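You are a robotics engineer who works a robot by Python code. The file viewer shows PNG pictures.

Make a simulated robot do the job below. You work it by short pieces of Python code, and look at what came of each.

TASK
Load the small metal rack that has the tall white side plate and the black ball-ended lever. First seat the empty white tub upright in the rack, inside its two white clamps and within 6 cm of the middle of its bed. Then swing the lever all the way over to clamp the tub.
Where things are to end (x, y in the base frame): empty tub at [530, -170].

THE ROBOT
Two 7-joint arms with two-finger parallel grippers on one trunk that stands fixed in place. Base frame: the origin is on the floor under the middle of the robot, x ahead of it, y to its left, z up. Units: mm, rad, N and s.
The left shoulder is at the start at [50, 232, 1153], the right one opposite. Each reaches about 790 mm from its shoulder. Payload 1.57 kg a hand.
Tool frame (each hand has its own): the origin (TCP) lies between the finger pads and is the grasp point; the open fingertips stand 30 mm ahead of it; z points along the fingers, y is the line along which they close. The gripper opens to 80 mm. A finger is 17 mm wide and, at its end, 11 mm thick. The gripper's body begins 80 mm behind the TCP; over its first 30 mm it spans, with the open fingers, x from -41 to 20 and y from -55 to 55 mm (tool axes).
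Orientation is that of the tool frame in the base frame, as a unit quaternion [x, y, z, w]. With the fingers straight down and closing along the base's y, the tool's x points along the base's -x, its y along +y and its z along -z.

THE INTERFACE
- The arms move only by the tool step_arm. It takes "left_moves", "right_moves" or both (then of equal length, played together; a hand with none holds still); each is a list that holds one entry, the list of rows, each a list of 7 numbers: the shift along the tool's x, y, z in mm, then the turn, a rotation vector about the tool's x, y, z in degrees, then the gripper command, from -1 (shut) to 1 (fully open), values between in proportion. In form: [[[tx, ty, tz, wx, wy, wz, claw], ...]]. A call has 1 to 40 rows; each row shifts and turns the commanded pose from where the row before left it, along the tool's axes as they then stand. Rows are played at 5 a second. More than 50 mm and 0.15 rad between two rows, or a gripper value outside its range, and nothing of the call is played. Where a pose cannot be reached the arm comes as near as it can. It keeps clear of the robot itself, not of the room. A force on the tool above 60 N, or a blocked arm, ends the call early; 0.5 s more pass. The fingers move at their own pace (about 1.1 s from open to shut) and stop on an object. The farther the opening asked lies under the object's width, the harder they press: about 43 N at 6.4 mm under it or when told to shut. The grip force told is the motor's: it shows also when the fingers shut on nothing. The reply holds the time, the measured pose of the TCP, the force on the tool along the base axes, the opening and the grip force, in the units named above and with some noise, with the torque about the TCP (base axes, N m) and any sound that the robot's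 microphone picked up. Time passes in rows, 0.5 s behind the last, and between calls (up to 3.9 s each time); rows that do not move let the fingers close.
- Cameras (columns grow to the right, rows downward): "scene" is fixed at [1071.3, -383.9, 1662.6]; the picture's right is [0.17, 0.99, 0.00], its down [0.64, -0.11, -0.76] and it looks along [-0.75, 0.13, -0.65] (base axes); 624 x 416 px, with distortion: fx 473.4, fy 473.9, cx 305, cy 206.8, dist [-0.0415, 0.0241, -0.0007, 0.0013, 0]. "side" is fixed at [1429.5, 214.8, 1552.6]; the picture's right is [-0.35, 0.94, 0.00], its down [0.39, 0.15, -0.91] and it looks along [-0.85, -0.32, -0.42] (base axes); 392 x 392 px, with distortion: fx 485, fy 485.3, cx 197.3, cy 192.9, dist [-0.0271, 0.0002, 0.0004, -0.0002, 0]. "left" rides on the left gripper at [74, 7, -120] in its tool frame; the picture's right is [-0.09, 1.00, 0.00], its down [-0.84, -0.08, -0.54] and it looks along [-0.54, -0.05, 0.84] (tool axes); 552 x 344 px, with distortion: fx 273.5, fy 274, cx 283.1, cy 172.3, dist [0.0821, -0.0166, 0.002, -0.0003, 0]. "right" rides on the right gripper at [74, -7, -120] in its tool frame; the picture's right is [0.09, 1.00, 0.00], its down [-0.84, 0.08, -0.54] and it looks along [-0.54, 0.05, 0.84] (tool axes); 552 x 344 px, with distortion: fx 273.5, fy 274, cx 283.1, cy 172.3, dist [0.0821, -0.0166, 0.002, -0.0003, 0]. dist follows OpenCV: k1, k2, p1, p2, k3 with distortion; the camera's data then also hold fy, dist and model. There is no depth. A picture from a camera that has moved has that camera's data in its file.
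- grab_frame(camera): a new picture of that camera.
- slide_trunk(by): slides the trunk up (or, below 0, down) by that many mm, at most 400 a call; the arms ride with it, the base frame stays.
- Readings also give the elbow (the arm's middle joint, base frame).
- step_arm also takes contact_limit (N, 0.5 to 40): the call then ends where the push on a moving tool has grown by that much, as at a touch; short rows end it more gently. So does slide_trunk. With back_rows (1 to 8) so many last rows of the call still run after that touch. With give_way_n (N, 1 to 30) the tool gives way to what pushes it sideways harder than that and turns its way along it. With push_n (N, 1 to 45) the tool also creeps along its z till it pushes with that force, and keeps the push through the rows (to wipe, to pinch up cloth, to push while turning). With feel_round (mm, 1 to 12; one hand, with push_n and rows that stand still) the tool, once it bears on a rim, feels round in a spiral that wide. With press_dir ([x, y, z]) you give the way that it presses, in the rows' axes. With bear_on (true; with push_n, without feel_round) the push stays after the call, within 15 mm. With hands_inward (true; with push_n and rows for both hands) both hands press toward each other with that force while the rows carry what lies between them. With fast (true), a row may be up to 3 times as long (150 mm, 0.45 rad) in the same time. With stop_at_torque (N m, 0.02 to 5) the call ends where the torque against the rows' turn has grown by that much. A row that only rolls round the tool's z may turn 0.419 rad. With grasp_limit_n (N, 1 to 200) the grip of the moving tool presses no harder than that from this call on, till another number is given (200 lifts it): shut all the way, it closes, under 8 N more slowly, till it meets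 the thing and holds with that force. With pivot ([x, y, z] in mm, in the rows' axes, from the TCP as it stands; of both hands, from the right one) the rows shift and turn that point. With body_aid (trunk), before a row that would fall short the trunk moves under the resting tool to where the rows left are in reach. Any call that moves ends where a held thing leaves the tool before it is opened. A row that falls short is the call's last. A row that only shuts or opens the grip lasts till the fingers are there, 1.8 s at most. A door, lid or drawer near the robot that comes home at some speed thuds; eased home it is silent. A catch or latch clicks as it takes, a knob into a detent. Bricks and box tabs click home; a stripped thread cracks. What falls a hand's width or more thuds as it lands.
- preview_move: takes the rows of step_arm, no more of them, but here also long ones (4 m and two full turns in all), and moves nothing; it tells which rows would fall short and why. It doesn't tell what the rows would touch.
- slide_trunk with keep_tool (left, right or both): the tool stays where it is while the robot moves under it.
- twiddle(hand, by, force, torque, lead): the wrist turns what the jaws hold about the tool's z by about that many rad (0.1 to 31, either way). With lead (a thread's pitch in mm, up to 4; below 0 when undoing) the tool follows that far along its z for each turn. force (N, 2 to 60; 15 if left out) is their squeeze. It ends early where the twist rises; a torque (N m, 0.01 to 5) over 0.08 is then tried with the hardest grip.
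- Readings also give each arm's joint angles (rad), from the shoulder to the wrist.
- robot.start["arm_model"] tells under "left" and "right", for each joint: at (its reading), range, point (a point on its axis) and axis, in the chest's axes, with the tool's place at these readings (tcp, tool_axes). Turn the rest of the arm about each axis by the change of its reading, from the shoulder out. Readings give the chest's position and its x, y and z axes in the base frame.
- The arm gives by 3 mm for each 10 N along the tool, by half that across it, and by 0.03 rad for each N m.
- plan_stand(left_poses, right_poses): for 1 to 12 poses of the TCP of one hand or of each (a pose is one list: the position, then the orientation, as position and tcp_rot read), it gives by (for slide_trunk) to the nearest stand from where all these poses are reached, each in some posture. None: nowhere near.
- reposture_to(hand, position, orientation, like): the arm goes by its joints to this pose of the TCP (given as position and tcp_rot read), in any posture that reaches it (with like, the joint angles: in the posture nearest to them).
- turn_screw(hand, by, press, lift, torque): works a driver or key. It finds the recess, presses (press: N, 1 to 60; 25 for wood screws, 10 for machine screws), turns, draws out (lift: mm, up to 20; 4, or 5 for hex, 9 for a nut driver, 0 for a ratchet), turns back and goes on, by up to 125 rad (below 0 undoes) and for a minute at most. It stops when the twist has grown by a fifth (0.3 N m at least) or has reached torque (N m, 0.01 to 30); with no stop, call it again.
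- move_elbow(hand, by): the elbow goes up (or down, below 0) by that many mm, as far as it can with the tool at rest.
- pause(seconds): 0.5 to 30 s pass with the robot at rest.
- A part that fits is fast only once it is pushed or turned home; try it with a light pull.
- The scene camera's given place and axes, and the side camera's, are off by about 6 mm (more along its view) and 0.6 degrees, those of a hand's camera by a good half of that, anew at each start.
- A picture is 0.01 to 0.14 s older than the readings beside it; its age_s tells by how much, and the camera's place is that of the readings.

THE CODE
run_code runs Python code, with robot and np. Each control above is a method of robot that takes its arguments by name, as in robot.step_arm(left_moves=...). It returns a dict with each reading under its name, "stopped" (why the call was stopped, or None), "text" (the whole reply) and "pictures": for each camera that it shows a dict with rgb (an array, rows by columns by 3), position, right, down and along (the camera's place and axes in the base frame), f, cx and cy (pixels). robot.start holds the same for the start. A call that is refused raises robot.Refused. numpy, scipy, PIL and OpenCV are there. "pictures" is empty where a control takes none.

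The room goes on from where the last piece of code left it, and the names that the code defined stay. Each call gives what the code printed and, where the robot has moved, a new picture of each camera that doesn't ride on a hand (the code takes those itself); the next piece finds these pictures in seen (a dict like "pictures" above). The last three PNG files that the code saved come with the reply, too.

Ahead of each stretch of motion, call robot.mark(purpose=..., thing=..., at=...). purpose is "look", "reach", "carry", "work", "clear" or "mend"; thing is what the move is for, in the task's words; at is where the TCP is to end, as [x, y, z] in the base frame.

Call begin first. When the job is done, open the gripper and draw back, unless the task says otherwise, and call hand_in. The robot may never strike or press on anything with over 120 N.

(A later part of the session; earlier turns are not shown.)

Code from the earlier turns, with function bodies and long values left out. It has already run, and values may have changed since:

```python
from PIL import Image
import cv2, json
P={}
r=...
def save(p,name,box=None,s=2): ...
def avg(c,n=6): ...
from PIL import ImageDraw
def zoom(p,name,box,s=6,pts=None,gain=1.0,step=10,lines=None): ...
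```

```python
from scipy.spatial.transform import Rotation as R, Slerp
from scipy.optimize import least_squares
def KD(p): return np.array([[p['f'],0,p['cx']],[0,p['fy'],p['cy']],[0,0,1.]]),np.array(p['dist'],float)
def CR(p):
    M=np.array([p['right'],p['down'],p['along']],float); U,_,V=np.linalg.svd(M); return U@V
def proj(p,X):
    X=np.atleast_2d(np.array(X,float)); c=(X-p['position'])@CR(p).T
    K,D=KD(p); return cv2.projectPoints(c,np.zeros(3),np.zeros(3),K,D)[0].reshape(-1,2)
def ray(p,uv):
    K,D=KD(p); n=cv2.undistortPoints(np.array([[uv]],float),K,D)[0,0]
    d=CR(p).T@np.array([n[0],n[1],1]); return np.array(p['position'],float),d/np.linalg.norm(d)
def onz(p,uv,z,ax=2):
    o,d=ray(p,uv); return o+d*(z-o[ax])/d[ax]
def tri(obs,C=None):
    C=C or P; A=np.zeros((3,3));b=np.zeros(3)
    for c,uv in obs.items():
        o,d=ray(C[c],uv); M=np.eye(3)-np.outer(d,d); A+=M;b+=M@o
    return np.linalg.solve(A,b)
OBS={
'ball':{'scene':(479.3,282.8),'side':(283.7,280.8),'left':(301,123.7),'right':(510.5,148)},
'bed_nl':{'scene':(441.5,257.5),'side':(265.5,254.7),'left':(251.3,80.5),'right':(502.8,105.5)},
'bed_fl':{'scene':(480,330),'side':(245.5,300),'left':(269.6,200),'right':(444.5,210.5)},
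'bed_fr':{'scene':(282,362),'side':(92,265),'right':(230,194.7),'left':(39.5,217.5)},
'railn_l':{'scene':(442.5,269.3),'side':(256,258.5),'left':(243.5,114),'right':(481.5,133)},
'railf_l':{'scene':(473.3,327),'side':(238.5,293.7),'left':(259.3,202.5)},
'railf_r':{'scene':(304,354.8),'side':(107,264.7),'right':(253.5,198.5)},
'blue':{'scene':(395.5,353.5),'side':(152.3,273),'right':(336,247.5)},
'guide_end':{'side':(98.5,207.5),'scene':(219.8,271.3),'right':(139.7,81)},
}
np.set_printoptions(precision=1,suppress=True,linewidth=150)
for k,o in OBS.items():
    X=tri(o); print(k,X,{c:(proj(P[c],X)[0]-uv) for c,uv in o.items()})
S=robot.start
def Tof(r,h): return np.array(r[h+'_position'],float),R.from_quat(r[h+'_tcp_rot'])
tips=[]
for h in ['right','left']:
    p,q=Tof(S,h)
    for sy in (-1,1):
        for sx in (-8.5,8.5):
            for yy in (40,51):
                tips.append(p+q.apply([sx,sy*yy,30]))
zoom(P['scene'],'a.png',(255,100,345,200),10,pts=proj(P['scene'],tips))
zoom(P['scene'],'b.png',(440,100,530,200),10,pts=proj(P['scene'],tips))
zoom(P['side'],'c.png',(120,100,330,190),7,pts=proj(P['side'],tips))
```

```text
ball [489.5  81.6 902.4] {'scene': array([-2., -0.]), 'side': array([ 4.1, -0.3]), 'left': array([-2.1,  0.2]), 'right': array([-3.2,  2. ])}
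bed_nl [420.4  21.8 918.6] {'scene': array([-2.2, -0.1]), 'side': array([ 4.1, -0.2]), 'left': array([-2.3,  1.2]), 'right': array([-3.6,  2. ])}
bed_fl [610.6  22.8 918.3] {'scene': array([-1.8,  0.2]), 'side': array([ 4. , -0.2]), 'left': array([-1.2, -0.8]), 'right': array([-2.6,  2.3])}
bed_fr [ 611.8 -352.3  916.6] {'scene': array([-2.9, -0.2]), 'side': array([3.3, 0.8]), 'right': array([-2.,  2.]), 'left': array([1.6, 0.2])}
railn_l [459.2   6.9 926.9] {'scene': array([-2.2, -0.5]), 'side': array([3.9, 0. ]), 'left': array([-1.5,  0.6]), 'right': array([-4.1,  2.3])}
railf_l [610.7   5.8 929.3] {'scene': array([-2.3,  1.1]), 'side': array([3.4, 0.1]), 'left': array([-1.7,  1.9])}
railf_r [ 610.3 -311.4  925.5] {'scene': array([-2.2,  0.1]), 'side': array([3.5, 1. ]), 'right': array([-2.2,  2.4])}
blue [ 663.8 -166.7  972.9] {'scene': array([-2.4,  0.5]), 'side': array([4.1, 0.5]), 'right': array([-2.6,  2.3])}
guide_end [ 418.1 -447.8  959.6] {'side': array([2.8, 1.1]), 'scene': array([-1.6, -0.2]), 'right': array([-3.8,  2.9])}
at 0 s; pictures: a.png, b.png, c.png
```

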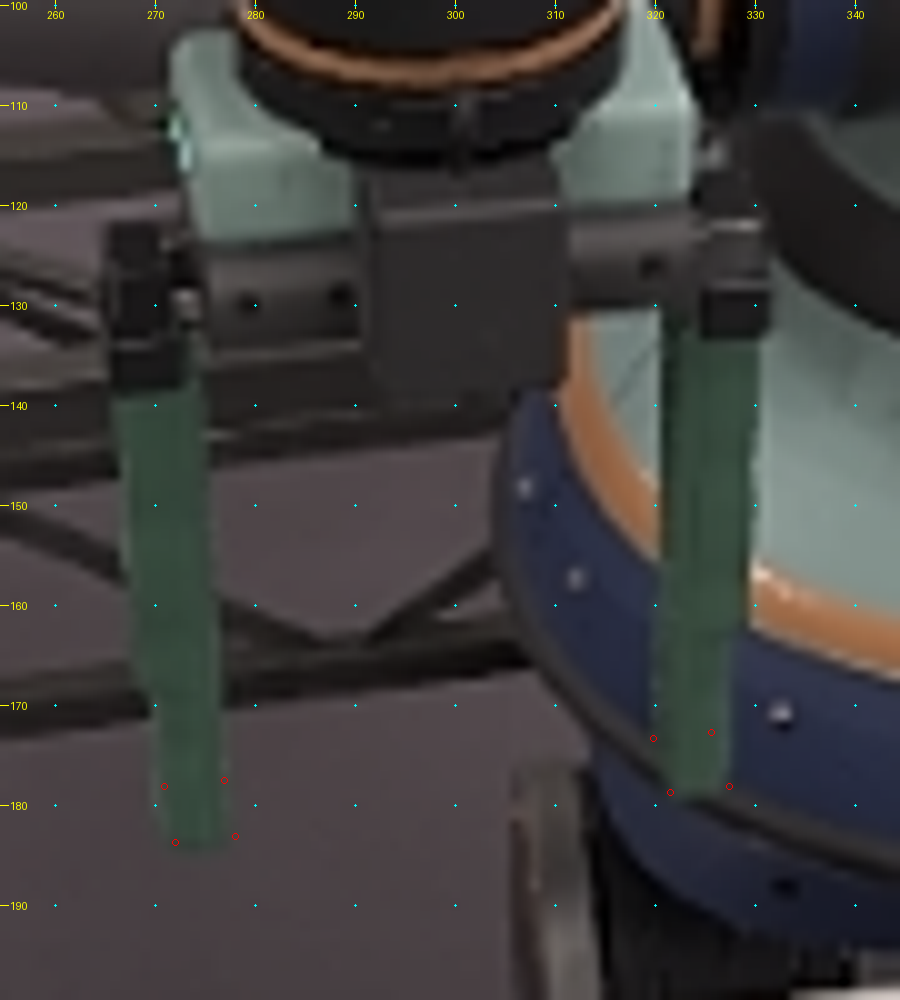

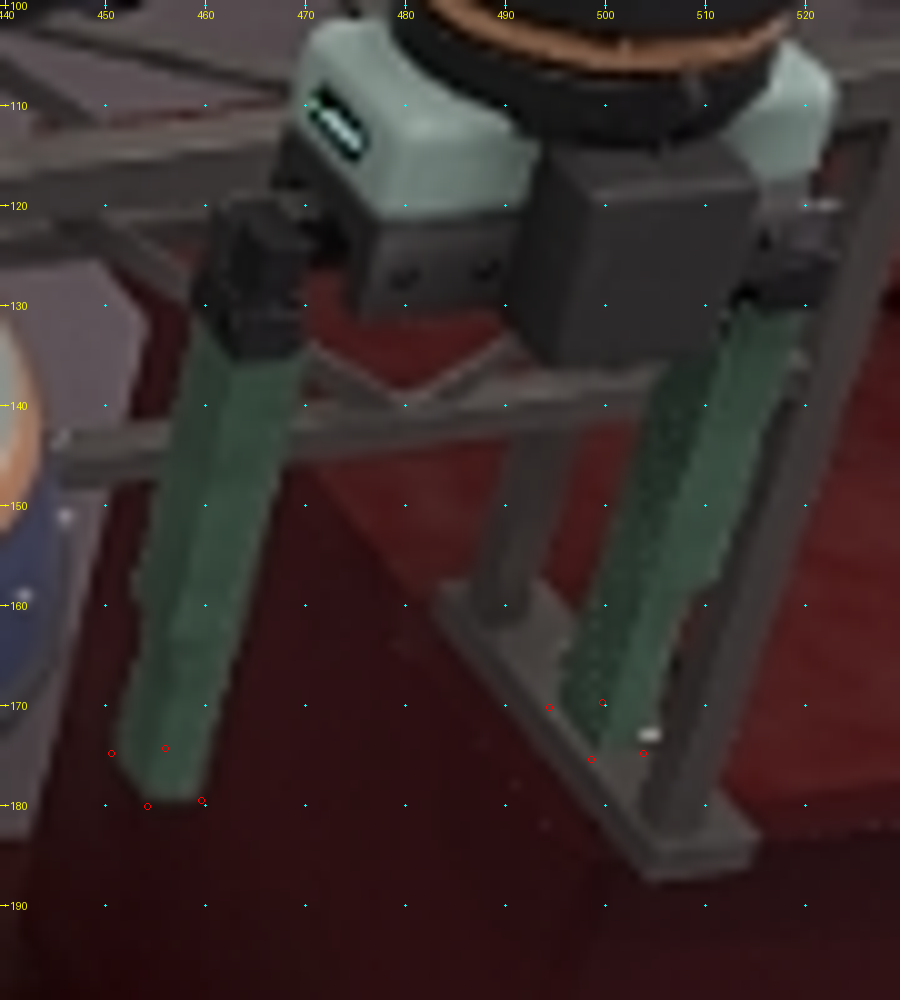

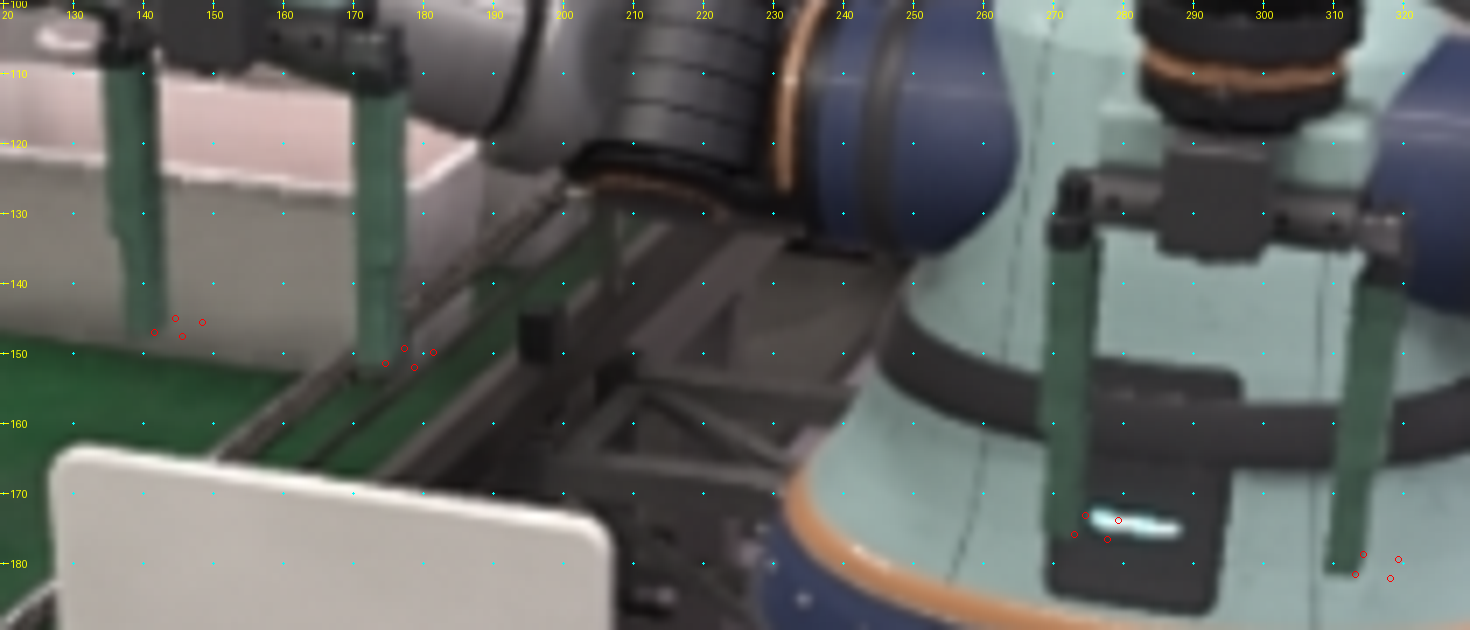

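```python
known=[]
pr,qr=Tof(S,'right');pl,ql=Tof(S,'left')
known=[(pr+qr.apply([-8.5,-45.5,30]),{'scene':(274.3,184.6),'side':(139.3,148)}),
(pr+qr.apply([-8.5,45.5,30]),{'scene':(324.3,179),'side':(172.6,152)}),
(pl+ql.apply([-8.5,-45.5,30]),{'scene':(456.6,179.6),'side':(270.8,176.5)}),
(pl+ql.apply([-8.5,45.5,30]),{'scene':(501,174.7),'side':(311.3,181.5)})]
cams=['scene','side','left','right']
def adj(p,d):
    q=dict(p); q['position']=np.array(p['position'])+d[:3]; r=R.from_rotvec(d[3:])
    for k in ['right','down','along']: q[k]=r.apply(p[k])
    return q
keys=list(OBS)
def res(x):
    C={c:adj(P[c],x[6*i:6*i+6]) for i,c in enumerate(cams)}
    out=[]
    for i,c in enumerate(cams):
        f=1 if i<2 else .55
        out+=list(x[6*i:6*i+3]/(5*f))+list(x[6*i+3:6*i+6]/(0.007*f))
    for j,k in enumerate(keys):
        X=x[24+3*j:27+3*j]
        for c,uv in OBS[k].items(): out+=list((proj(C[c],X)[0]-uv)/(0.4 if k=='ball' else 0.8))
    for X,o in known:
        for c,uv in o.items(): out+=list((proj(C[c],X)[0]-uv)/0.7)
    return np.array(out)
x0=np.r_[np.zeros(24),np.concatenate([tri(OBS[k]) for k in keys])]
sol=least_squares(res,x0,loss='soft_l1',x_scale='jac')
DC={c:sol.x[6*i:6*i+6] for i,c in enumerate(cams)}
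C={c:adj(P[c],DC[c]) for c in cams}
for c in cams: print(c,DC[c][:3],np.degrees(DC[c][3:])*10)
for k,o in OBS.items():
    X=tri(o,C); print(k,X,{c:(proj(C[c],X)[0]-uv) for c,uv in o.items()})
more={
'hub_end':{'side':(267.5,304.5),'left':(288.5,139)},
'hubc':{'side':(266,304.3),'left':(284,139.3),'scene':(472,313.5)},
'box_nl':{'side':(265.3,288),'left':(274.5,125.5)},
'box_fl':{'side':(258,305.3),'left':(279,163.5)},
'padn_r':{'scene':(346,256.5),'side':(183.7,225.3)},
'padn_l':{'scene':(369.7,254),'side':(202.5,228),'left':(101.5,105)},
'padn_lb':{'scene':(369.2,262),'side':(202.5,236.3)},
'padf_l':{'scene':(403.5,343),'side':(168,273.3),'right':(351.5,232)},
'padf_r':{'scene':(375.5,347.5),'side':(147.5,269.5),'right':(322,230)},
'plate_r':{'scene':(263,210),'side':(126.5,164)},
'plate_l':{'scene':(377,197.5),'side':(206.7,175)},
'barcode':{'scene':(88,292.5),'side':(17,191.8)},
'post':{'scene':(238,260),'side':(114,203),'right':(165,60)},
}
for k,o in more.items():
    X=tri(o,C); print(k,X,{c:(proj(C[c],X)[0]-uv) for c,uv in o.items()})
```

```text
scene [-1.2 -0.3 -1.3] [-2.7  1.9 -3.1]
side [-0.2  4.2  0.5] [ 1.8  0.9 -2.7]
left [ 2.7 -0.7 -2.1] [-0.2 -0.1  0.5]
right [ 3.3 -1.1  1.3] [-0.2 -1.5 -0.8]
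ball [491.   83.7 903.1] {'scene': array([-0.,  0.]), 'side': array([ 0.1, -0. ]), 'left': array([-0.1, -0. ]), 'right': array([-0.1,  0.1])}
bed_nl [421.9  24.3 919.6] {'scene': array([-0.4,  0. ]), 'side': array([0.3, 0.1]), 'left': array([-0.2,  0.6]), 'right': array([ 0.3, -0.2])}
bed_fl [611.4  24.5 919.2] {'scene': array([0.4, 0.1]), 'side': array([-0.2, -0.2]), 'left': array([-0.1, -0.6]), 'right': array([-0.1,  0.3])}
bed_fr [ 610.9 -349.5  919. ] {'scene': array([-0.5, -0.1]), 'side': array([-0.1, -0.1]), 'right': array([ 0.5, -0. ]), 'left': array([0.2, 0. ])}
railn_l [460.5   9.2 927.9] {'scene': array([-0.3, -0.4]), 'side': array([0.1, 0.2]), 'left': array([0.3, 0.2]), 'right': array([-0.4,  0.2])}
railf_l [608.7   8.7 929. ] {'scene': array([-0.2,  0.1]), 'side': array([0.2, 0. ]), 'left': array([-0.1,  0.1])}
railf_r [ 609.  -309.2  927.8] {'scene': array([-0.1, -0.1]), 'side': array([0. , 0.1]), 'right': array([0.1, 0.1])}
blue [ 663.2 -164.9  974.3] {'scene': array([-0.1,  0.2]), 'side': array([ 0.2, -0.1]), 'right': array([-0.1,  0.1])}
guide_end [ 417.5 -443.7  963.1] {'side': array([-0.1,  0.1]), 'scene': array([ 0.3, -0.1]), 'right': array([-0.5, -0.2])}
hub_end [534.6  60.7 860.5] {'side': array([1. , 0.2]), 'left': array([-1.4,  0.3])}
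hubc [534.5  55.9 861. ] {'side': array([ 0.5, -0.2]), 'left': array([0.3, 0.3]), 'scene': array([-0.6,  0.3])}
box_nl [500.4  43.9 879.3] {'side': array([-0., -0.]), 'left': array([ 0., -0.])}
box_fl [568.8  43.8 879.1] {'side': array([0.1, 0. ]), 'left': array([-0.1,  0. ])}
padn_r [ 423.4 -190.   962.1] {'scene': array([-0.3,  0.7]), 'side': array([ 0.4, -0.5])}
padn_l [ 424.1 -140.2  963.2] {'scene': array([-0.2, -0.1]), 'side': array([-0.1, -0.1]), 'left': array([0.7, 0.1])}
padn_lb [ 425.2 -139.3  940. ] {'scene': array([-0. ,  0.1]), 'side': array([ 0.1, -0.1])}
padf_l [ 637.7 -141.1  962.1] {'scene': array([-0.3, -0.3]), 'side': array([-0. ,  0.3]), 'right': array([0.2, 0.3])}
padf_r [ 637.9 -190.2  961.2] {'scene': array([0., 0.]), 'side': array([-0.3, -0.1]), 'right': array([ 0.4, -0.2])}
plate_r [ 413.7 -349.7 1103. ] {'scene': array([-0.3,  0.7]), 'side': array([ 0.3, -0.4])}
plate_l [ 413.7 -134.6 1103.2] {'scene': array([ 0.1, -0.3]), 'side': array([-0.1,  0.2])}
barcode [ 448.2 -686.2  984.1] {'scene': array([-0.1,  0.2]), 'side': array([ 0.1, -0.1])}
post [ 392.1 -408.5  967.9] {'scene': array([-1.1, -1.9]), 'side': array([0.3, 1.2]), 'right': array([0.9, 1.9])}
at 0 s; pictures: none, as the robot has not moved
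```

```python
def rrect(cx,cy,yaw,L,W,r,z,n=10):
    pts=[]
    for (sx,sy,a0) in [(1,1,0),(-1,1,90),(-1,-1,180),(1,-1,270)]:
        for a in np.radians(np.linspace(a0,a0+90,n)):
            pts.append([sx*(L/2-r)+r*np.cos(a),sy*(W/2-r)+r*np.sin(a),0])
    pts.append(pts[0])
    return R.from_euler('z',yaw).apply(pts)+[cx,cy,z]
def pdist(poly,q):
    a=poly[:-1];b=poly[1:];d=b-a
    t=np.clip(((q-a)*d).sum(1)/np.maximum((d*d).sum(1),1e-9),0,1)
    e=q-(a+t[:,None]*d); n=np.linalg.norm(e,axis=1); i=n.argmin()
    return n[i]*np.sign(d[i,0]*e[i,1]-d[i,1]*e[i,0])
def Z(box,s,pts): return [(x/s+box[0]-.5,y/s+box[1]-.5) for x,y in pts]
# outer edge of the rim's top
rim={'scene':Z((30,150),7,[(440,161),(600,144),(770,127),(830,140),(849,180),(838,280),(808,500),(785,700),(768,820),(740,872),(660,907),(450,937),(210,967),(145,948),(125,905),(160,780),(230,560),(300,335),(337,225),(375,182)]),
'side':Z((0,110),8,[(560,257),(700,274),(820,293),(842,311),(810,340),(600,472),(400,594),(320,620),(160,596),(30,568),(20,516),(250,397),(480,277)])}
def res(x):
    out=[]
    for c in rim:
        poly=proj(C[c],rrect(*x))
        out+=[pdist(poly,np.array(q)) for q in rim[c]]
    return out
s=least_squares(res,[300,-680,0,320,150,25,1010],x_scale=[1,1,.01,1,1,1,1]); RIM=s.x
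print(RIM,np.degrees(RIM[2]),np.array(s.fun))
bot={'scene':Z((30,150),7,[(410,1177),(560,1157),(720,1134),(780,1106),(805,1050),(830,800),(860,520)]),
'side':Z((0,110),8,[(130,838),(230,866),(340,884),(410,868),(600,742),(790,600)])}
def res2(x):
    out=[]
    for c in bot:
        poly=proj(C[c],rrect(*RIM[:3],*x))
        out+=[pdist(poly,np.array(q)) for q in bot[c]]
    return out
s=least_squares(res2,[280,110,20,900]); BOT=s.x; print(BOT,np.array(s.fun))
zoom(P['scene'],'a.png',(30,150,180,330),6,lines=[proj(C['scene'],rrect(*RIM)),proj(C['scene'],rrect(*RIM[:3],*BOT))])
zoom(P['side'],'b.png',(0,110,140,240),7,lines=[proj(C['side'],rrect(*RIM)),proj(C['side'],rrect(*RIM[:3],*BOT))])
zoom(P['right'],'c.png',(0,0,200,150),5,lines=[proj(C['right'],rrect(*RIM[:3],*BOT))[:10]])
for uv in Z((30,150),7,[(808,500),(783,500),(230,560),(252,560),(450,937),(450,912)]): print(onz(C['scene'],uv,RIM[6]))
```

```text
[ 281.2 -669.3    0.   354.   165.7   32.2 1017. ] 0.14583308233134842 [ 0.1  0.1 -0.  -0.2  0.1  0.2 -0.3 -0.2 -0.3  0.7 -0.3 -0.1 -0.1 -0.3 -0.2  0.1 -0.1 -0.  -0.3  0.4  0.3  0.  -0.3 -0.4  0.3  0.4  0.2  0.9  0.5
 -0.2  0.7  0.5  0.4]
[311.2 128.1  24.8 899.6] [ 0.1 -0.  -0.1  0.3 -0.1 -0.1  0.2 -0.3  0.3 -0.1 -0.6  0.4  0. ]
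[ 301.4 -586.9 1017. ]
[ 300.1 -594.2 1017. ]
[ 298.3 -751.8 1017. ]
[ 299.5 -745.4 1017. ]
[ 457.9 -664.6 1017. ]
[ 449.1 -666.  1017. ]
at 0 s; pictures: a.png, b.png, c.png
```

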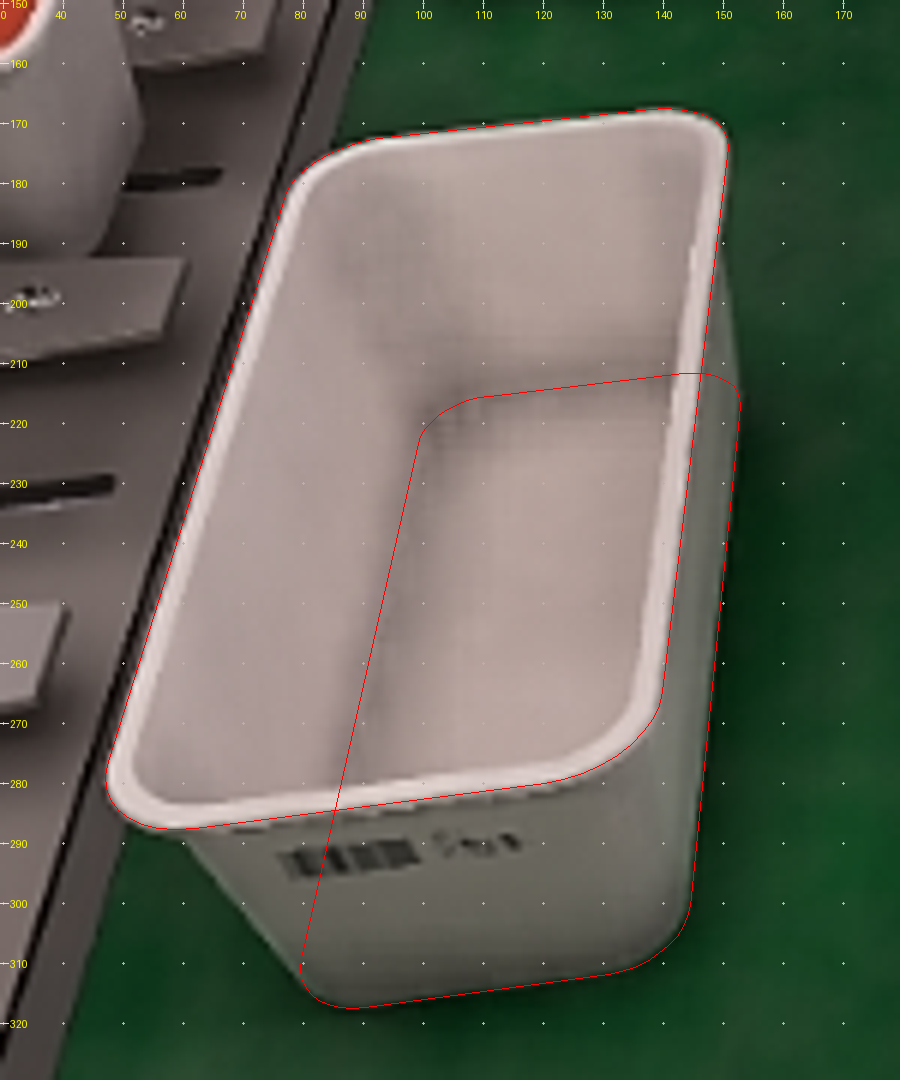

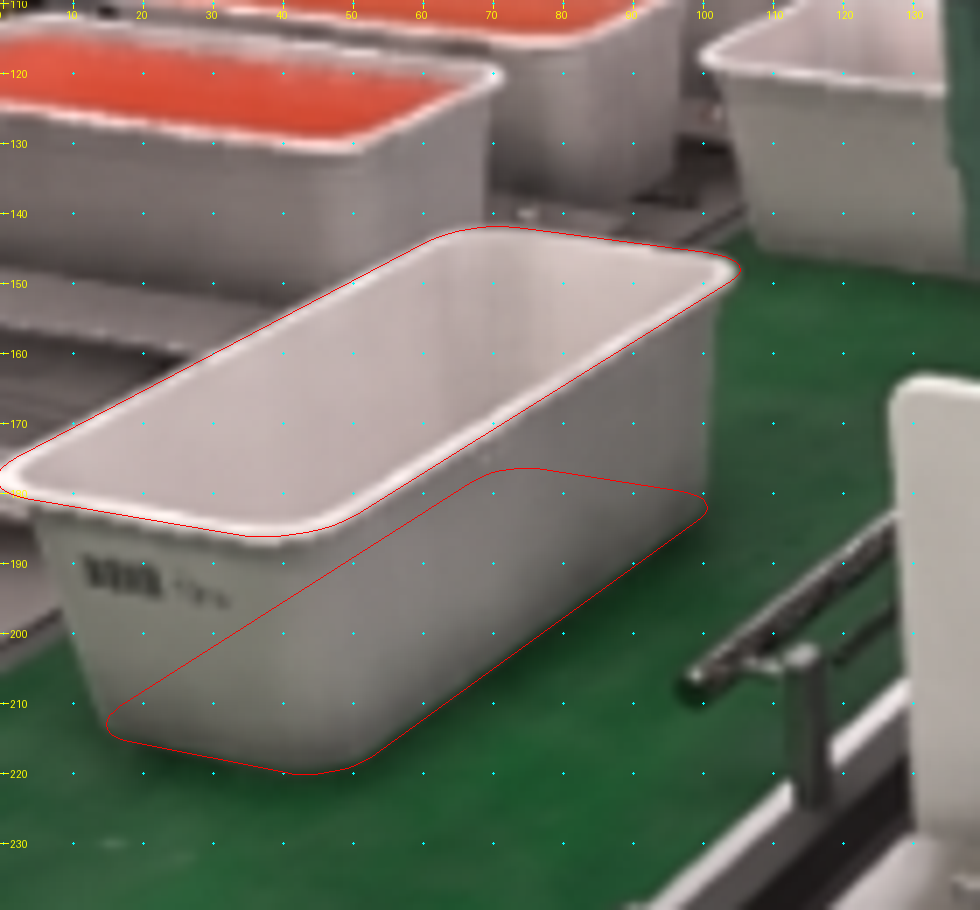

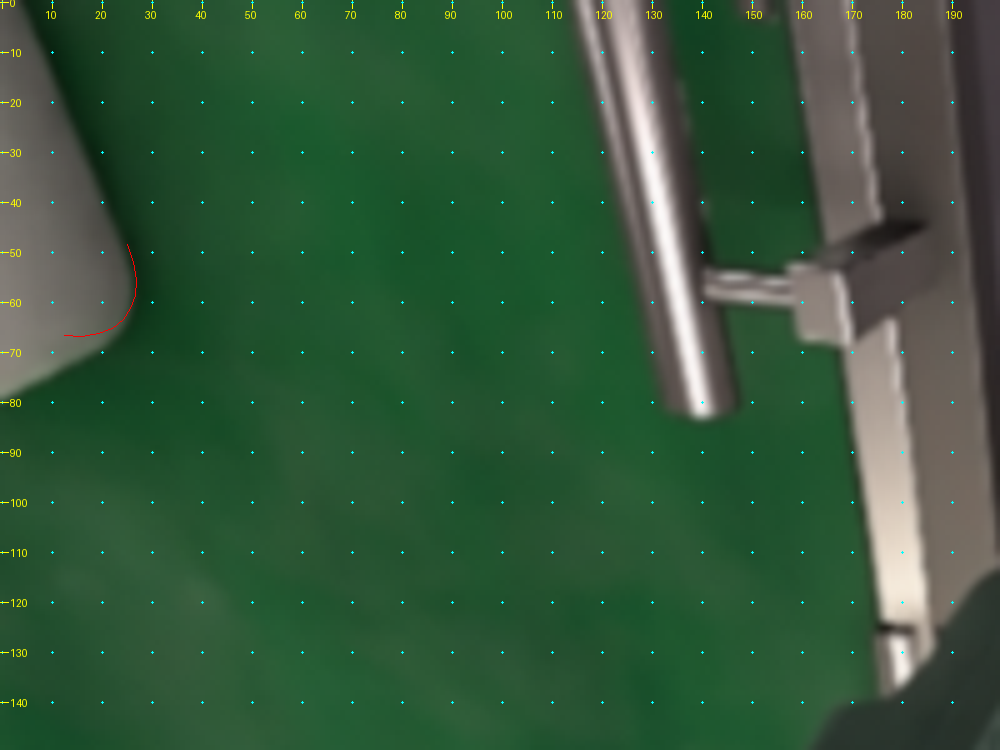

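```python
zoom(P['side'],'a.png',(0,0,280,160),5,step=20,gain=1.3)
zoom(P['scene'],'b.png',(0,0,280,170),5,step=20,gain=1.3)
zoom(P['left'],'c.png',(0,60,290,230),5,step=20)
for uv in [(95,116),(150,111),(205,106),(100,90)]: print(onz(C['scene'],uv,1017))
for uv in [(110,146),(200,138)]: print(onz(C['scene'],uv,900))
for uv in [(243.5,110.5),(243.5,113.3),(243.5,117),(259.3,198),(259.3,201.5),(259.3,204.2)]: print(uv,onz(C['left'],uv,919.3),onz(C['left'],uv,929))
```

```text
[-174.2 -762.4 1017. ]
[-173.7 -612.  1017. ]
[-173.5 -458.3 1017. ]
[-338.5 -774.  1017. ]
[-202.2 -755.8  900. ]
[-197.  -489.2  900. ]
(243.5, 110.5) [458.5   8.  919.3] [455.1   9.8 929. ]
(243.5, 113.3) [462.4   7.4 919.3] [458.8   9.2 929. ]
(243.5, 117) [467.5   6.5 919.3] [463.8   8.3 929. ]
(259.3, 198) [606.9   8.3 919.3] [599.4  10.1 929. ]
(259.3, 201.5) [614.1   7.3 919.3] [606.4   9.1 929. ]
(259.3, 204.2) [619.8   6.5 919.3] [611.9   8.4 929. ]
at 0 s; pictures: a.png, b.png, c.png
```

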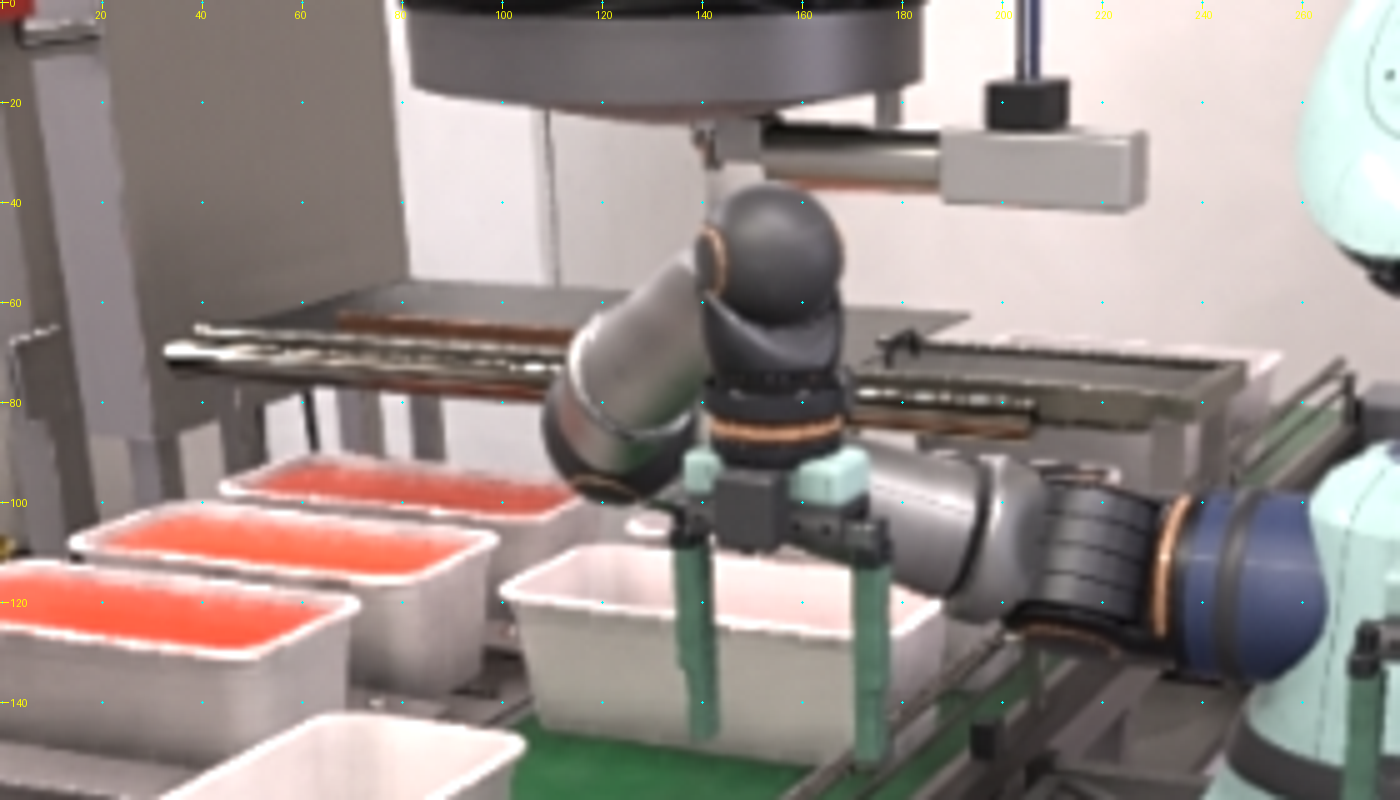

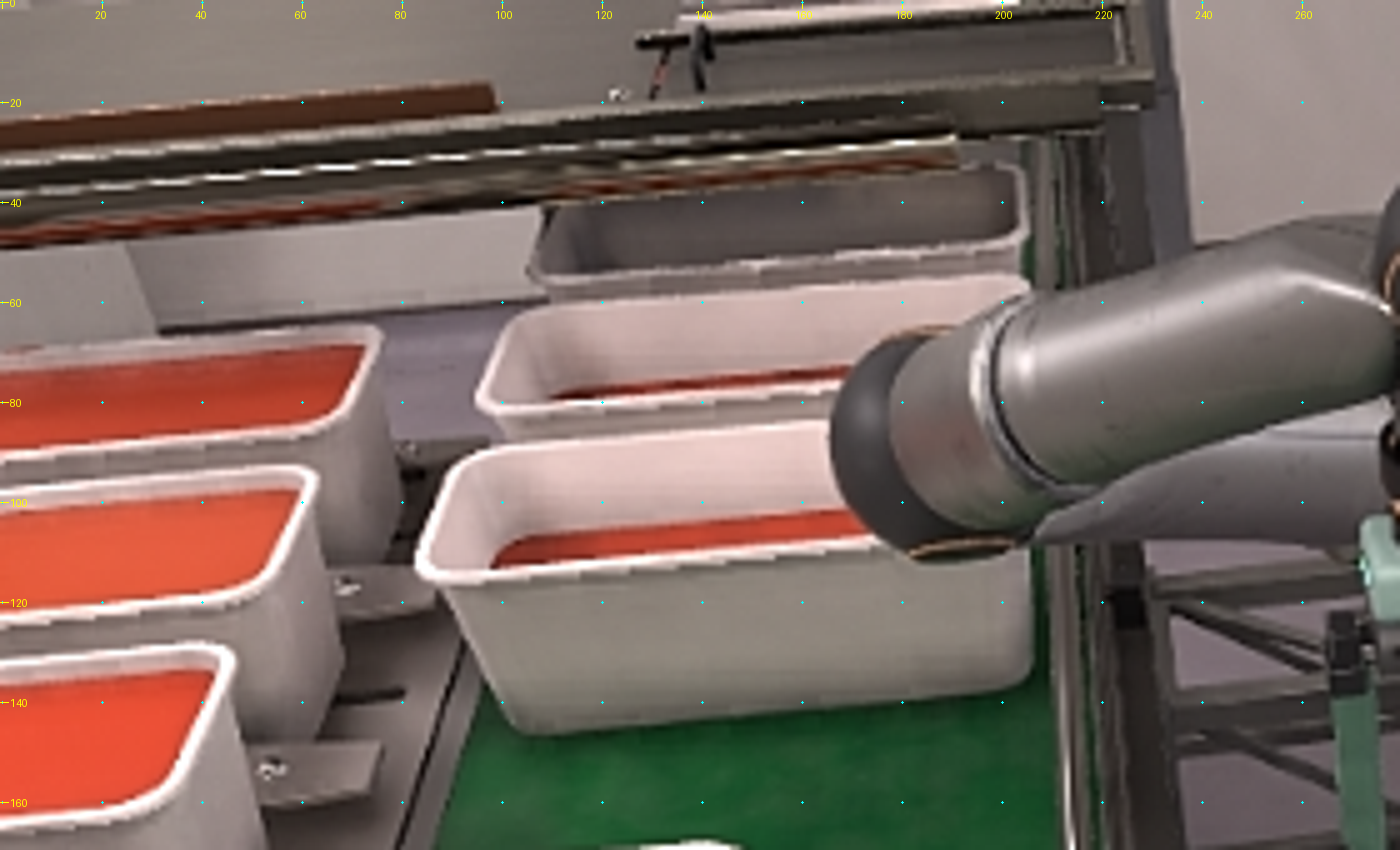

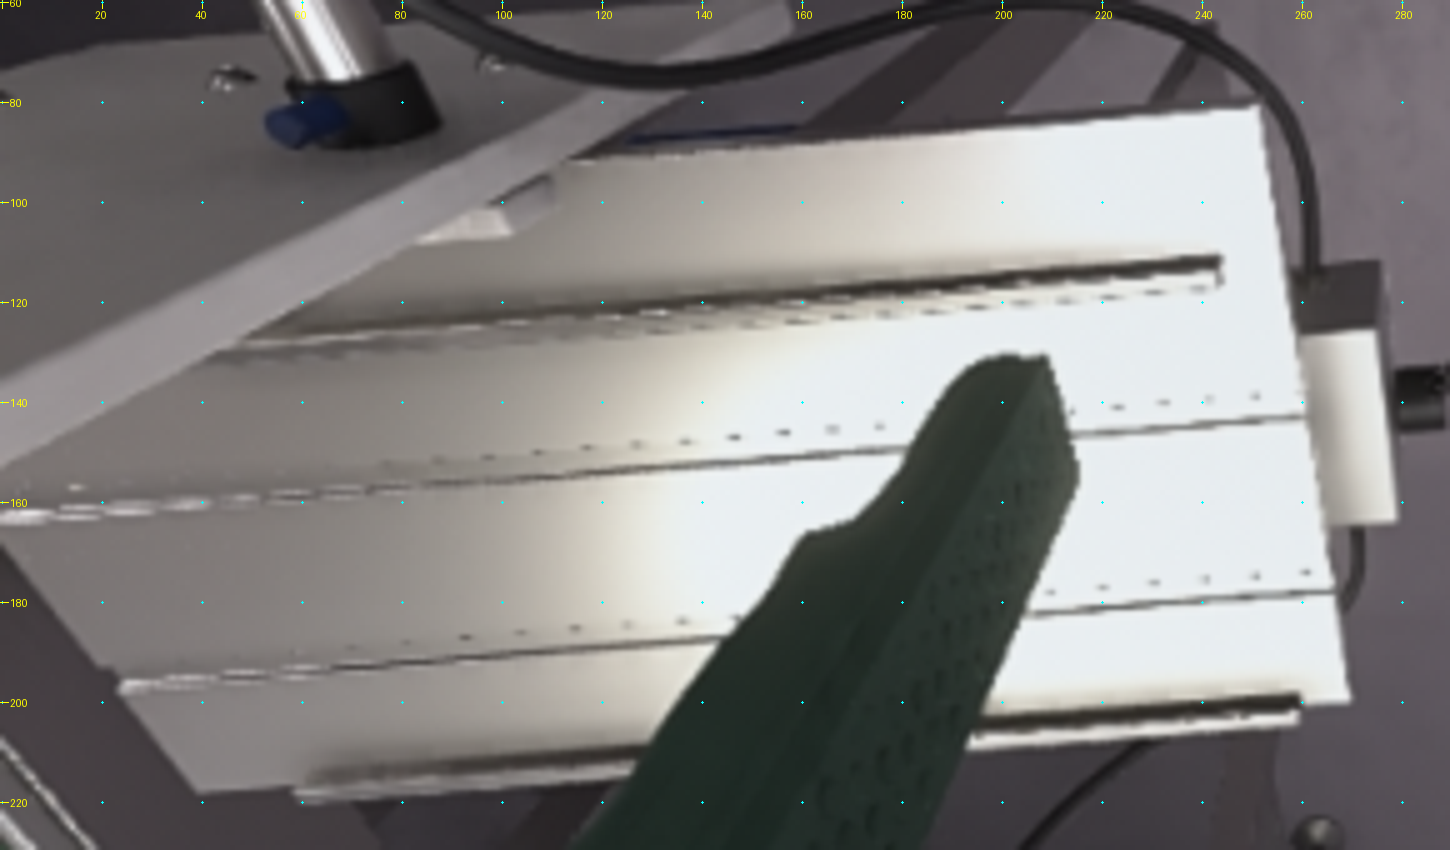

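```python
from scipy.interpolate import CubicSpline, PchipInterpolator
DOWN=R.from_quat([0,1,0,0])
def ori(yaw,lean=0,tilt=0):
    # lean: fingertips go toward tool +y ; tilt: about the closing axis, fingertips go toward base +x (yaw 0)
    return R.from_euler('z',yaw,degrees=True)*R.from_euler('y',-tilt,degrees=True)*R.from_euler('x',lean,degrees=True)*DOWN
def rows_of(p,q,poses,claws):
    rows=[]
    if np.isscalar(claws): claws=[claws]*len(poses)
    for (p2,q2),c in zip(poses,claws):
        t=q.inv().apply(np.array(p2)-p); w=np.degrees((q.inv()*q2).as_rotvec())
        rows.append([*map(float,t),*map(float,w),float(c)]); p,q=np.array(p2,float),q2
    return rows
def ease(n,a=0.25):
    t=(np.arange(n)+.5)/n; v=np.minimum(1,np.minimum(t,1-t)/a); s=np.cumsum(v); return s/s[-1]
def path(keys,n,a=0.25):
    K=np.array(keys,float); d=np.r_[0,np.cumsum(np.linalg.norm(np.diff(K[:,:3],axis=0),axis=1)+1e-6)]
    f=PchipInterpolator(d/d[-1],K); return [(k[:3],ori(*k[3:])) for k in f(ease(n,a))]
def show(r,h):
    print('stopped',r['stopped'],'t',r['t'])
    for k in ['position','contact_force','ft_torque','opening','finger_force','joint angles','elbow']: print(' ',k,list(r[h+'_'+k]))
    print('  zyx',(R.from_quat(r[h+'_tcp_rot'])*DOWN.inv()).as_euler('ZYX',degrees=True),'chest',r.get('chest position'))
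G=np.array([112.,-669.7,992.]); QG=ori(-90,10)
print(QG.apply([0,0,1])*100,QG.apply([0,1,0])*100)
PRE=G-QG.apply([0,0,85])
keysA=[[*pr,0,0],[345,-430,1160,-28,2],[240,-590,1122,-62,6],[*PRE,-90,10]]
A=path(keysA,18)
rowsA=rows_of(pr,qr,A,np.linspace(1,0.25,18))
print(np.abs(np.array(rowsA)).max(0), max(np.linalg.norm(r[3:6]) for r in rowsA))
r=robot.preview_move(right_moves=[rowsA+[[0,0,85,0,0,0,0.25]]]); print({k:v for k,v in r.items() if k!='pictures'})
print(robot.plan_stand(right_poses=[[*G,*QG.as_quat()],[535,-334,1012,*ori(0,12).as_quat()],[535,-334,1110,*ori(0,12).as_quat()],[400,-580,1110,*ori(-45,12).as_quat()]])['text'])
for uv in [(146,30),(133,20),(208,35)]:
    for x in (-100,-255): print(uv,onz(C['side'],uv,x,0))
```

```text
[ 17.4   0.  -98.5] [98.5  0.  17.4]
[ 8.  39.5  5.8  0.9  0.9  6.8  1. ] 6.861730343640337
{'stopped': None, 'text': 'right hand would fall short: row 8, 9, 10, 11, 12, 13, 14, 15, 16, 17, 18, 19 (row 8: joint 1, 6 at its end (1 is at the shoulder); short by 30.0 mm and 0.087 rad; another posture of the arm reaches the last pose; with body_aid the robot looks for a place from which the rows are in reach)', 'right hand would fall short': 'row 8, 9, 10, 11, 12, 13, 14, 15, 16, 17, 18, 19 (row 8: joint 1, 6 at its end (1 is at the shoulder); short by 30.0 mm and 0.087 rad; another posture of the arm reaches the last pose; with body_aid the robot looks for a place from which the rows are in reach)'}
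by: 100.0
(146, 30) [-100.  -534.2 1368.8]
(146, 30) [-255.  -610.5 1350.2]
(133, 20) [-100.  -581.2 1399.2]
(133, 20) [-255.  -662.3 1383.5]
(208, 35) [-100.  -314.4 1362.4]
(208, 35) [-255.  -368.4 1343. ]
at 0 s; pictures: scene, side
```

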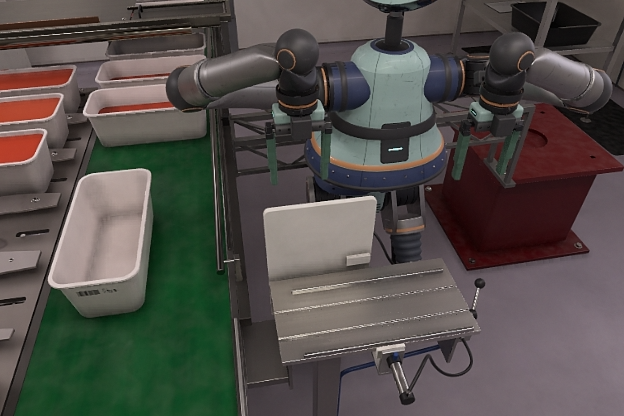

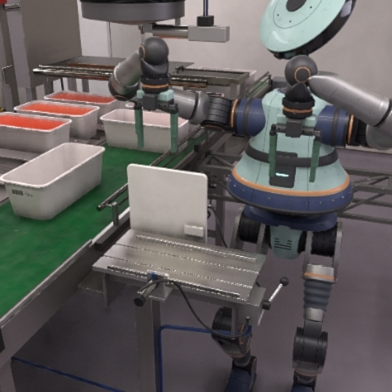

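```python
AM=S['arm_model']
def fk(h,q,cz=1152.):
    m=AM[h]; Rm=np.eye(3); t=np.zeros(3); pts=[]
    for i in range(7):
        a=np.array(m['axis'][i]); a=a/np.linalg.norm(a); p=np.array(m['point'][i]); pts.append(Rm@p+t)
        Ri=cv2.Rodrigues(a*(q[i]-m['at'][i]))[0]
        t=Rm@(p-Ri@p)+t; Rm=Rm@Ri
    o=np.array([0,0,cz])
    return Rm@np.array(m['tcp'])+t+o, Rm@np.array(m['tool_axes']).T, np.array(pts)+o
def ik(h,p,Q,q0,cz,w=0.02):
    rg=np.array(AM[h]['range']); M=Q.as_matrix(); q0=np.clip(q0,rg[:,0]+1e-4,rg[:,1]-1e-4)
    def f(q):
        a,b,_=fk(h,q,cz); return np.r_[(a-p)/100,cv2.Rodrigues(M.T@b)[0].ravel()*2,w*(q-q0)]
    s=least_squares(f,q0,bounds=(rg[:,0],rg[:,1]),max_nfev=60); return s.x,np.linalg.norm(s.fun[:3])*100,np.linalg.norm(s.fun[3:6])/2
def sim(h,poses,q0,cz,every=2):
    q=np.array(q0)
    for i,(p,Q) in enumerate(poses):
        q,e,a=ik(h,p,Q,q,cz)
        if i%every==0 or i==len(poses)-1: print(i,p,[round(float(v),2) for v in q],round(e,1),round(a,3),'elbow',fk(h,q,cz)[2][3])
    return q
keysB=[[*G,-90,10],[118,-669,1060,-90,12],[200,-660,1110,-78,12],[390,-590,1115,-45,12],[500,-470,1110,-20,12],[535,-334,1095,0,12]]
B=path(keysB,24)
for cz in (1212,1252):
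    print(cz)
    k=[list(x) for x in keysA]; k[0][2]+=cz-1152; k[1][2]=1150;k[2][2]=1095
    q=sim('right',path(k,18)+[(G,QG)],S['right_joint angles'],cz)
    q=sim('right',B+[(np.array([535,-334,1012.]),ori(0,12))],q,cz,3)
```

```text
1212
0 [ 383.4 -281.6 1230.1] [2.14, 0.97, -1.53, 1.73, -1.14, 2.01, -2.27] 0.0 0.0 elbow [ 203.8 -463.3 1312.1]
2 [ 379.1 -312.8 1211.1] [2.12, 1.07, -1.55, 1.77, -1.18, 2.0, -2.25] 0.0 0.0 elbow [ 184.7 -481.3 1295.2]
4 [ 364.1 -374.  1176.6] [2.09, 1.28, -1.59, 1.82, -1.27, 1.98, -2.23] 0.0 0.0 elbow [ 140.5 -508.3 1263.7]
6 [ 340.7 -441.1 1145.4] [2.07, 1.49, -1.61, 1.82, -1.38, 1.97, -2.23] 0.0 0.0 elbow [  89.9 -523.8 1233. ]
8 [ 304.8 -510.3 1119.7] [2.06, 1.68, -1.61, 1.78, -1.48, 1.97, -2.25] 0.0 0.0 elbow [  38.5 -527.  1204.9]
10 [ 257.1 -573.1 1099.8] [2.06, 1.86, -1.58, 1.71, -1.58, 1.97, -2.28] 0.0 0.0 elbow [  -7.3 -520.1 1181.5]
12 [ 200.3 -620.5 1086.8] [2.03, 2.01, -1.51, 1.64, -1.66, 1.96, -2.28] 0.0 0.0 elbow [ -47.8 -506.7 1165.2]
14 [ 136.9 -654.5 1078.4] [2.01, 2.15, -1.43, 1.58, -1.72, 1.96, -2.3] 0.0 0.0 elbow [ -83.  -488.9 1152.7]
16 [ 101.8 -668.2 1075.9] [2.01, 2.22, -1.38, 1.55, -1.75, 1.97, -2.31] 0.0 0.0 elbow [ -98.3 -478.7 1146.4]
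18 [ 112.  -669.7  992. ] [2.1, 2.3, -1.65, 1.57, -1.81, 1.75, -2.32] 0.0 0.0 elbow [-106.4 -464.5 1118.9]
0 [ 112.  -669.7  995.7] [2.1, 2.3, -1.64, 1.57, -1.81, 1.76, -2.32] 0.0 0.0 elbow [-106.1 -465.  1119.7]
3 [ 115.4 -669.3 1045.2] [2.08, 2.25, -1.5, 1.56, -1.77, 1.88, -2.29] 0.0 0.0 elbow [ -97.9 -474.2 1130.5]
6 [ 184.9 -662.1 1107.4] [2.06, 2.0, -1.42, 1.46, -1.71, 1.98, -2.3] 0.0 0.0 elbow [ -42.9 -508.5 1166. ]
9 [ 292.8 -635.4 1113.7] [2.03, 1.72, -1.55, 1.32, -1.59, 1.88, -2.42] 0.0 0.0 elbow [  27.8 -526.3 1201.6]
12 [ 394.5 -587.2 1115. ] [1.94, 1.42, -1.62, 1.14, -1.47, 1.78, -2.62] 0.0 0.0 elbow [ 110.1 -520.3 1234.3]
15 [ 477.9 -508.1 1112.1] [1.86, 1.14, -1.62, 1.01, -1.38, 1.73, -2.77] 0.0 0.0 elbow [ 186.2 -491.1 1250.7]
18 [ 521.  -412.9 1104.9] [1.8, 0.95, -1.61, 1.04, -1.33, 1.71, -2.83] 0.0 0.0 elbow [ 232.8 -460.1 1254.1]
21 [ 534.1 -347.2 1096.7] [1.77, 0.85, -1.6, 1.09, -1.31, 1.68, -2.84] 0.0 0.0 elbow [ 255.7 -439.8 1253.2]
24 [ 535. -334. 1012.] [1.62, 0.86, -1.63, 1.16, -1.33, 1.5, -2.85] 0.0 0.0 elbow [ 256.8 -442.5 1220.4]
1252
0 [ 383.5 -281.1 1269. ] [2.14, 0.97, -1.53, 1.73, -1.14, 2.01, -2.27] 0.0 0.0 elbow [ 204.5 -463.3 1351. ]
2 [ 380.6 -308.8 1241. ] [2.1, 1.08, -1.56, 1.79, -1.19, 1.97, -2.25] 0.0 0.0 elbow [ 185.9 -481.6 1332. ]
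4 [ 367.2 -364.9 1191.6] [2.04, 1.29, -1.61, 1.87, -1.3, 1.91, -2.24] 0.0 0.0 elbow [ 140.7 -509.3 1297.6]
6 [ 345.2 -429.3 1150.3] [1.99, 1.5, -1.64, 1.89, -1.41, 1.87, -2.24] 0.0 0.0 elbow [  86.8 -524.6 1267. ]
8 [ 311.2 -499.6 1122. ] [1.97, 1.71, -1.65, 1.84, -1.5, 1.84, -2.27] 0.0 0.0 elbow [  32.  -526.6 1242.7]
10 [ 262.1 -567.5 1101.2] [1.94, 1.89, -1.63, 1.75, -1.57, 1.82, -2.29] 0.0 0.0 elbow [ -19.2 -517.7 1223.7]
12 [ 203.9 -618.1 1087.4] [1.94, 2.06, -1.59, 1.67, -1.63, 1.8, -2.29] 0.0 0.0 elbow [ -62.1 -501.7 1208.4]
14 [ 138.4 -653.9 1078.5] [1.93, 2.21, -1.53, 1.61, -1.67, 1.79, -2.3] 0.0 0.0 elbow [ -99.2 -480.7 1196.3]
16 [ 101.9 -668.1 1075.9] [1.93, 2.28, -1.49, 1.57, -1.69, 1.79, -2.31] 0.0 0.0 elbow [-116.  -468.5 1190.9]
18 [ 112.  -669.7  992. ] [2.03, 2.32, -1.77, 1.55, -1.76, 1.58, -2.32] 0.0 0.0 elbow [-116.1 -460.4 1165.8]
0 [ 112.  -669.7  995.7] [2.03, 2.32, -1.75, 1.56, -1.76, 1.59, -2.32] 0.0 0.0 elbow [-116.2 -460.6 1166.4]
3 [ 115.4 -669.3 1045.2] [2.02, 2.3, -1.61, 1.57, -1.73, 1.72, -2.3] 0.0 0.0 elbow [-112.4 -465.8 1173.5]
6 [ 184.9 -662.1 1107.4] [2.0, 2.06, -1.51, 1.5, -1.66, 1.83, -2.31] 0.0 0.0 elbow [ -61.2 -501.1 1203. ]
9 [ 292.8 -635.4 1113.7] [1.98, 1.77, -1.64, 1.37, -1.56, 1.75, -2.43] 0.0 0.0 elbow [  14.3 -524.6 1235. ]
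12 [ 394.5 -587.2 1115. ] [1.91, 1.46, -1.71, 1.19, -1.42, 1.66, -2.62] 0.0 0.0 elbow [ 100.5 -522.6 1266.6]
15 [ 477.9 -508.1 1112.1] [1.82, 1.17, -1.72, 1.06, -1.33, 1.62, -2.77] 0.0 0.0 elbow [ 179.4 -495.7 1282.1]
18 [ 521.  -412.9 1104.9] [1.77, 0.98, -1.7, 1.08, -1.29, 1.59, -2.84] 0.0 0.0 elbow [ 228.4 -464.9 1285.4]
21 [ 534.1 -347.2 1096.7] [1.74, 0.87, -1.69, 1.13, -1.28, 1.57, -2.85] 0.0 0.0 elbow [ 252.7 -444.2 1284.2]
24 [ 535. -334. 1012.] [1.58, 0.85, -1.72, 1.15, -1.3, 1.39, -2.88] 0.0 0.0 elbow [ 258.6 -441.  1251.5]
at 0 s; pictures: none, as the robot has not moved
```

```python
for up in (0,30,60,80,100):
    k=[list(x) for x in keysA]; k[0][2]+=up; k[1][2]=1120+up*.4;k[2][2]=1082+up*.15
    full=path(k,16)+[(G,QG)]+path(keysB,20)+[(np.array([535,-334,1012.]),ori(0,12))]
    full=[(p-[0,0,up],q) for p,q in full]
    print(up,robot.preview_move(right_moves=[rows_of(pr,qr,full,0.25)])['text'])
```

```text
0 right hand would fall short: row 7, 8, 9, 10, 11, 12, 13, 14, 15, 16, 17, 18, 19, 20, 21, 22, 23, 24, 25, 26 (row 7: joint 1, 6 at its end (1 is at the shoulder); short by 4.0 mm and 0.0 rad; another posture of the arm reaches the last pose; with body_aid the robot looks for a place from which the rows are in reach)
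30 every row is in reach
60 every row is in reach
80 every row is in reach
100 every row is in reach
at 0 s; pictures: scene, side
```

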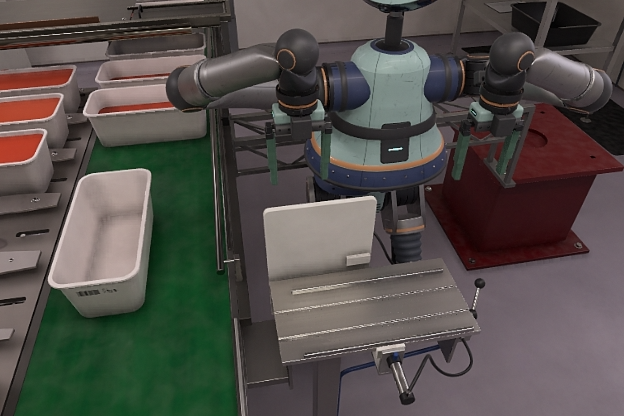

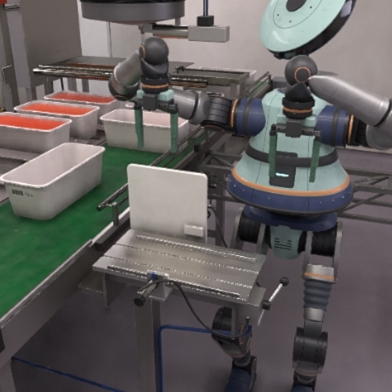

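```python
robot.mark(purpose='reach',thing='empty white tub',at=G.tolist())
r=robot.slide_trunk(by=60); show(r,'right')
p,q=Tof(r,'right')
k=[[*p,0,0],[345,-430,1144,-28,2],[240,-590,1091,-62,6],[*PRE,-90,10]]
rows=rows_of(p,q,path(k,16),np.linspace(1,0.25,16))
pv=robot.preview_move(right_moves=[rows])['text']; print(pv)
if r['stopped'] is None and 'every row' in pv:
    r=robot.step_arm(right_moves=[rows]); show(r,'right')
def cam(c,n=3,r_=None):
    p=avg(c,n)
    if c in('scene','side'): return adj(p,DC[c])
    M=CR(p).T@CR(P[c]); return adj(p,np.r_[M@DC[c][:3],M@DC[c][3:]])
def dense(poly,k=12):
    return np.concatenate([np.linspace(a,b,k,endpoint=False) for a,b in zip(poly[:-1],poly[1:])])
def vis(p,X):
    X=np.array(X); c=(X-p['position'])@CR(p).T; ok=(c[:,2]>20)&(np.hypot(c[:,0],c[:,1])<1.25*c[:,2])
    return proj(p,X[ok]) if ok.any() else np.zeros((0,2))
H=cam('right')
zoom(H,'a.png',(0,0,552,344),3,step=50,pts=vis(H,dense(rrect(*RIM,n=3),8)))
```

```text
stopped None t 1.3
  position [385.6, -278.4, 1233.4]
  contact_force [-0.5, 0.1, -0.1]
  ft_torque [0.0, 0.02, 0.0]
Traceback (most recent call last):
  File "code11", line 3, in <module>
    r=robot.slide_trunk(by=60); show(r,'right')
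                                ~~~~^^^^^^^^^^^
  File "code8", line 21, in show
    for k in ['position','contact_force','ft_torque','opening','finger_force','joint angles','elbow']: print(' ',k,list(r[h+'_'+k]))
                                                                                                                   ~~~~^^^^^^^^^^^^
TypeError: 'float' object is not iterable
at 1 s; pictures: scene, side
```

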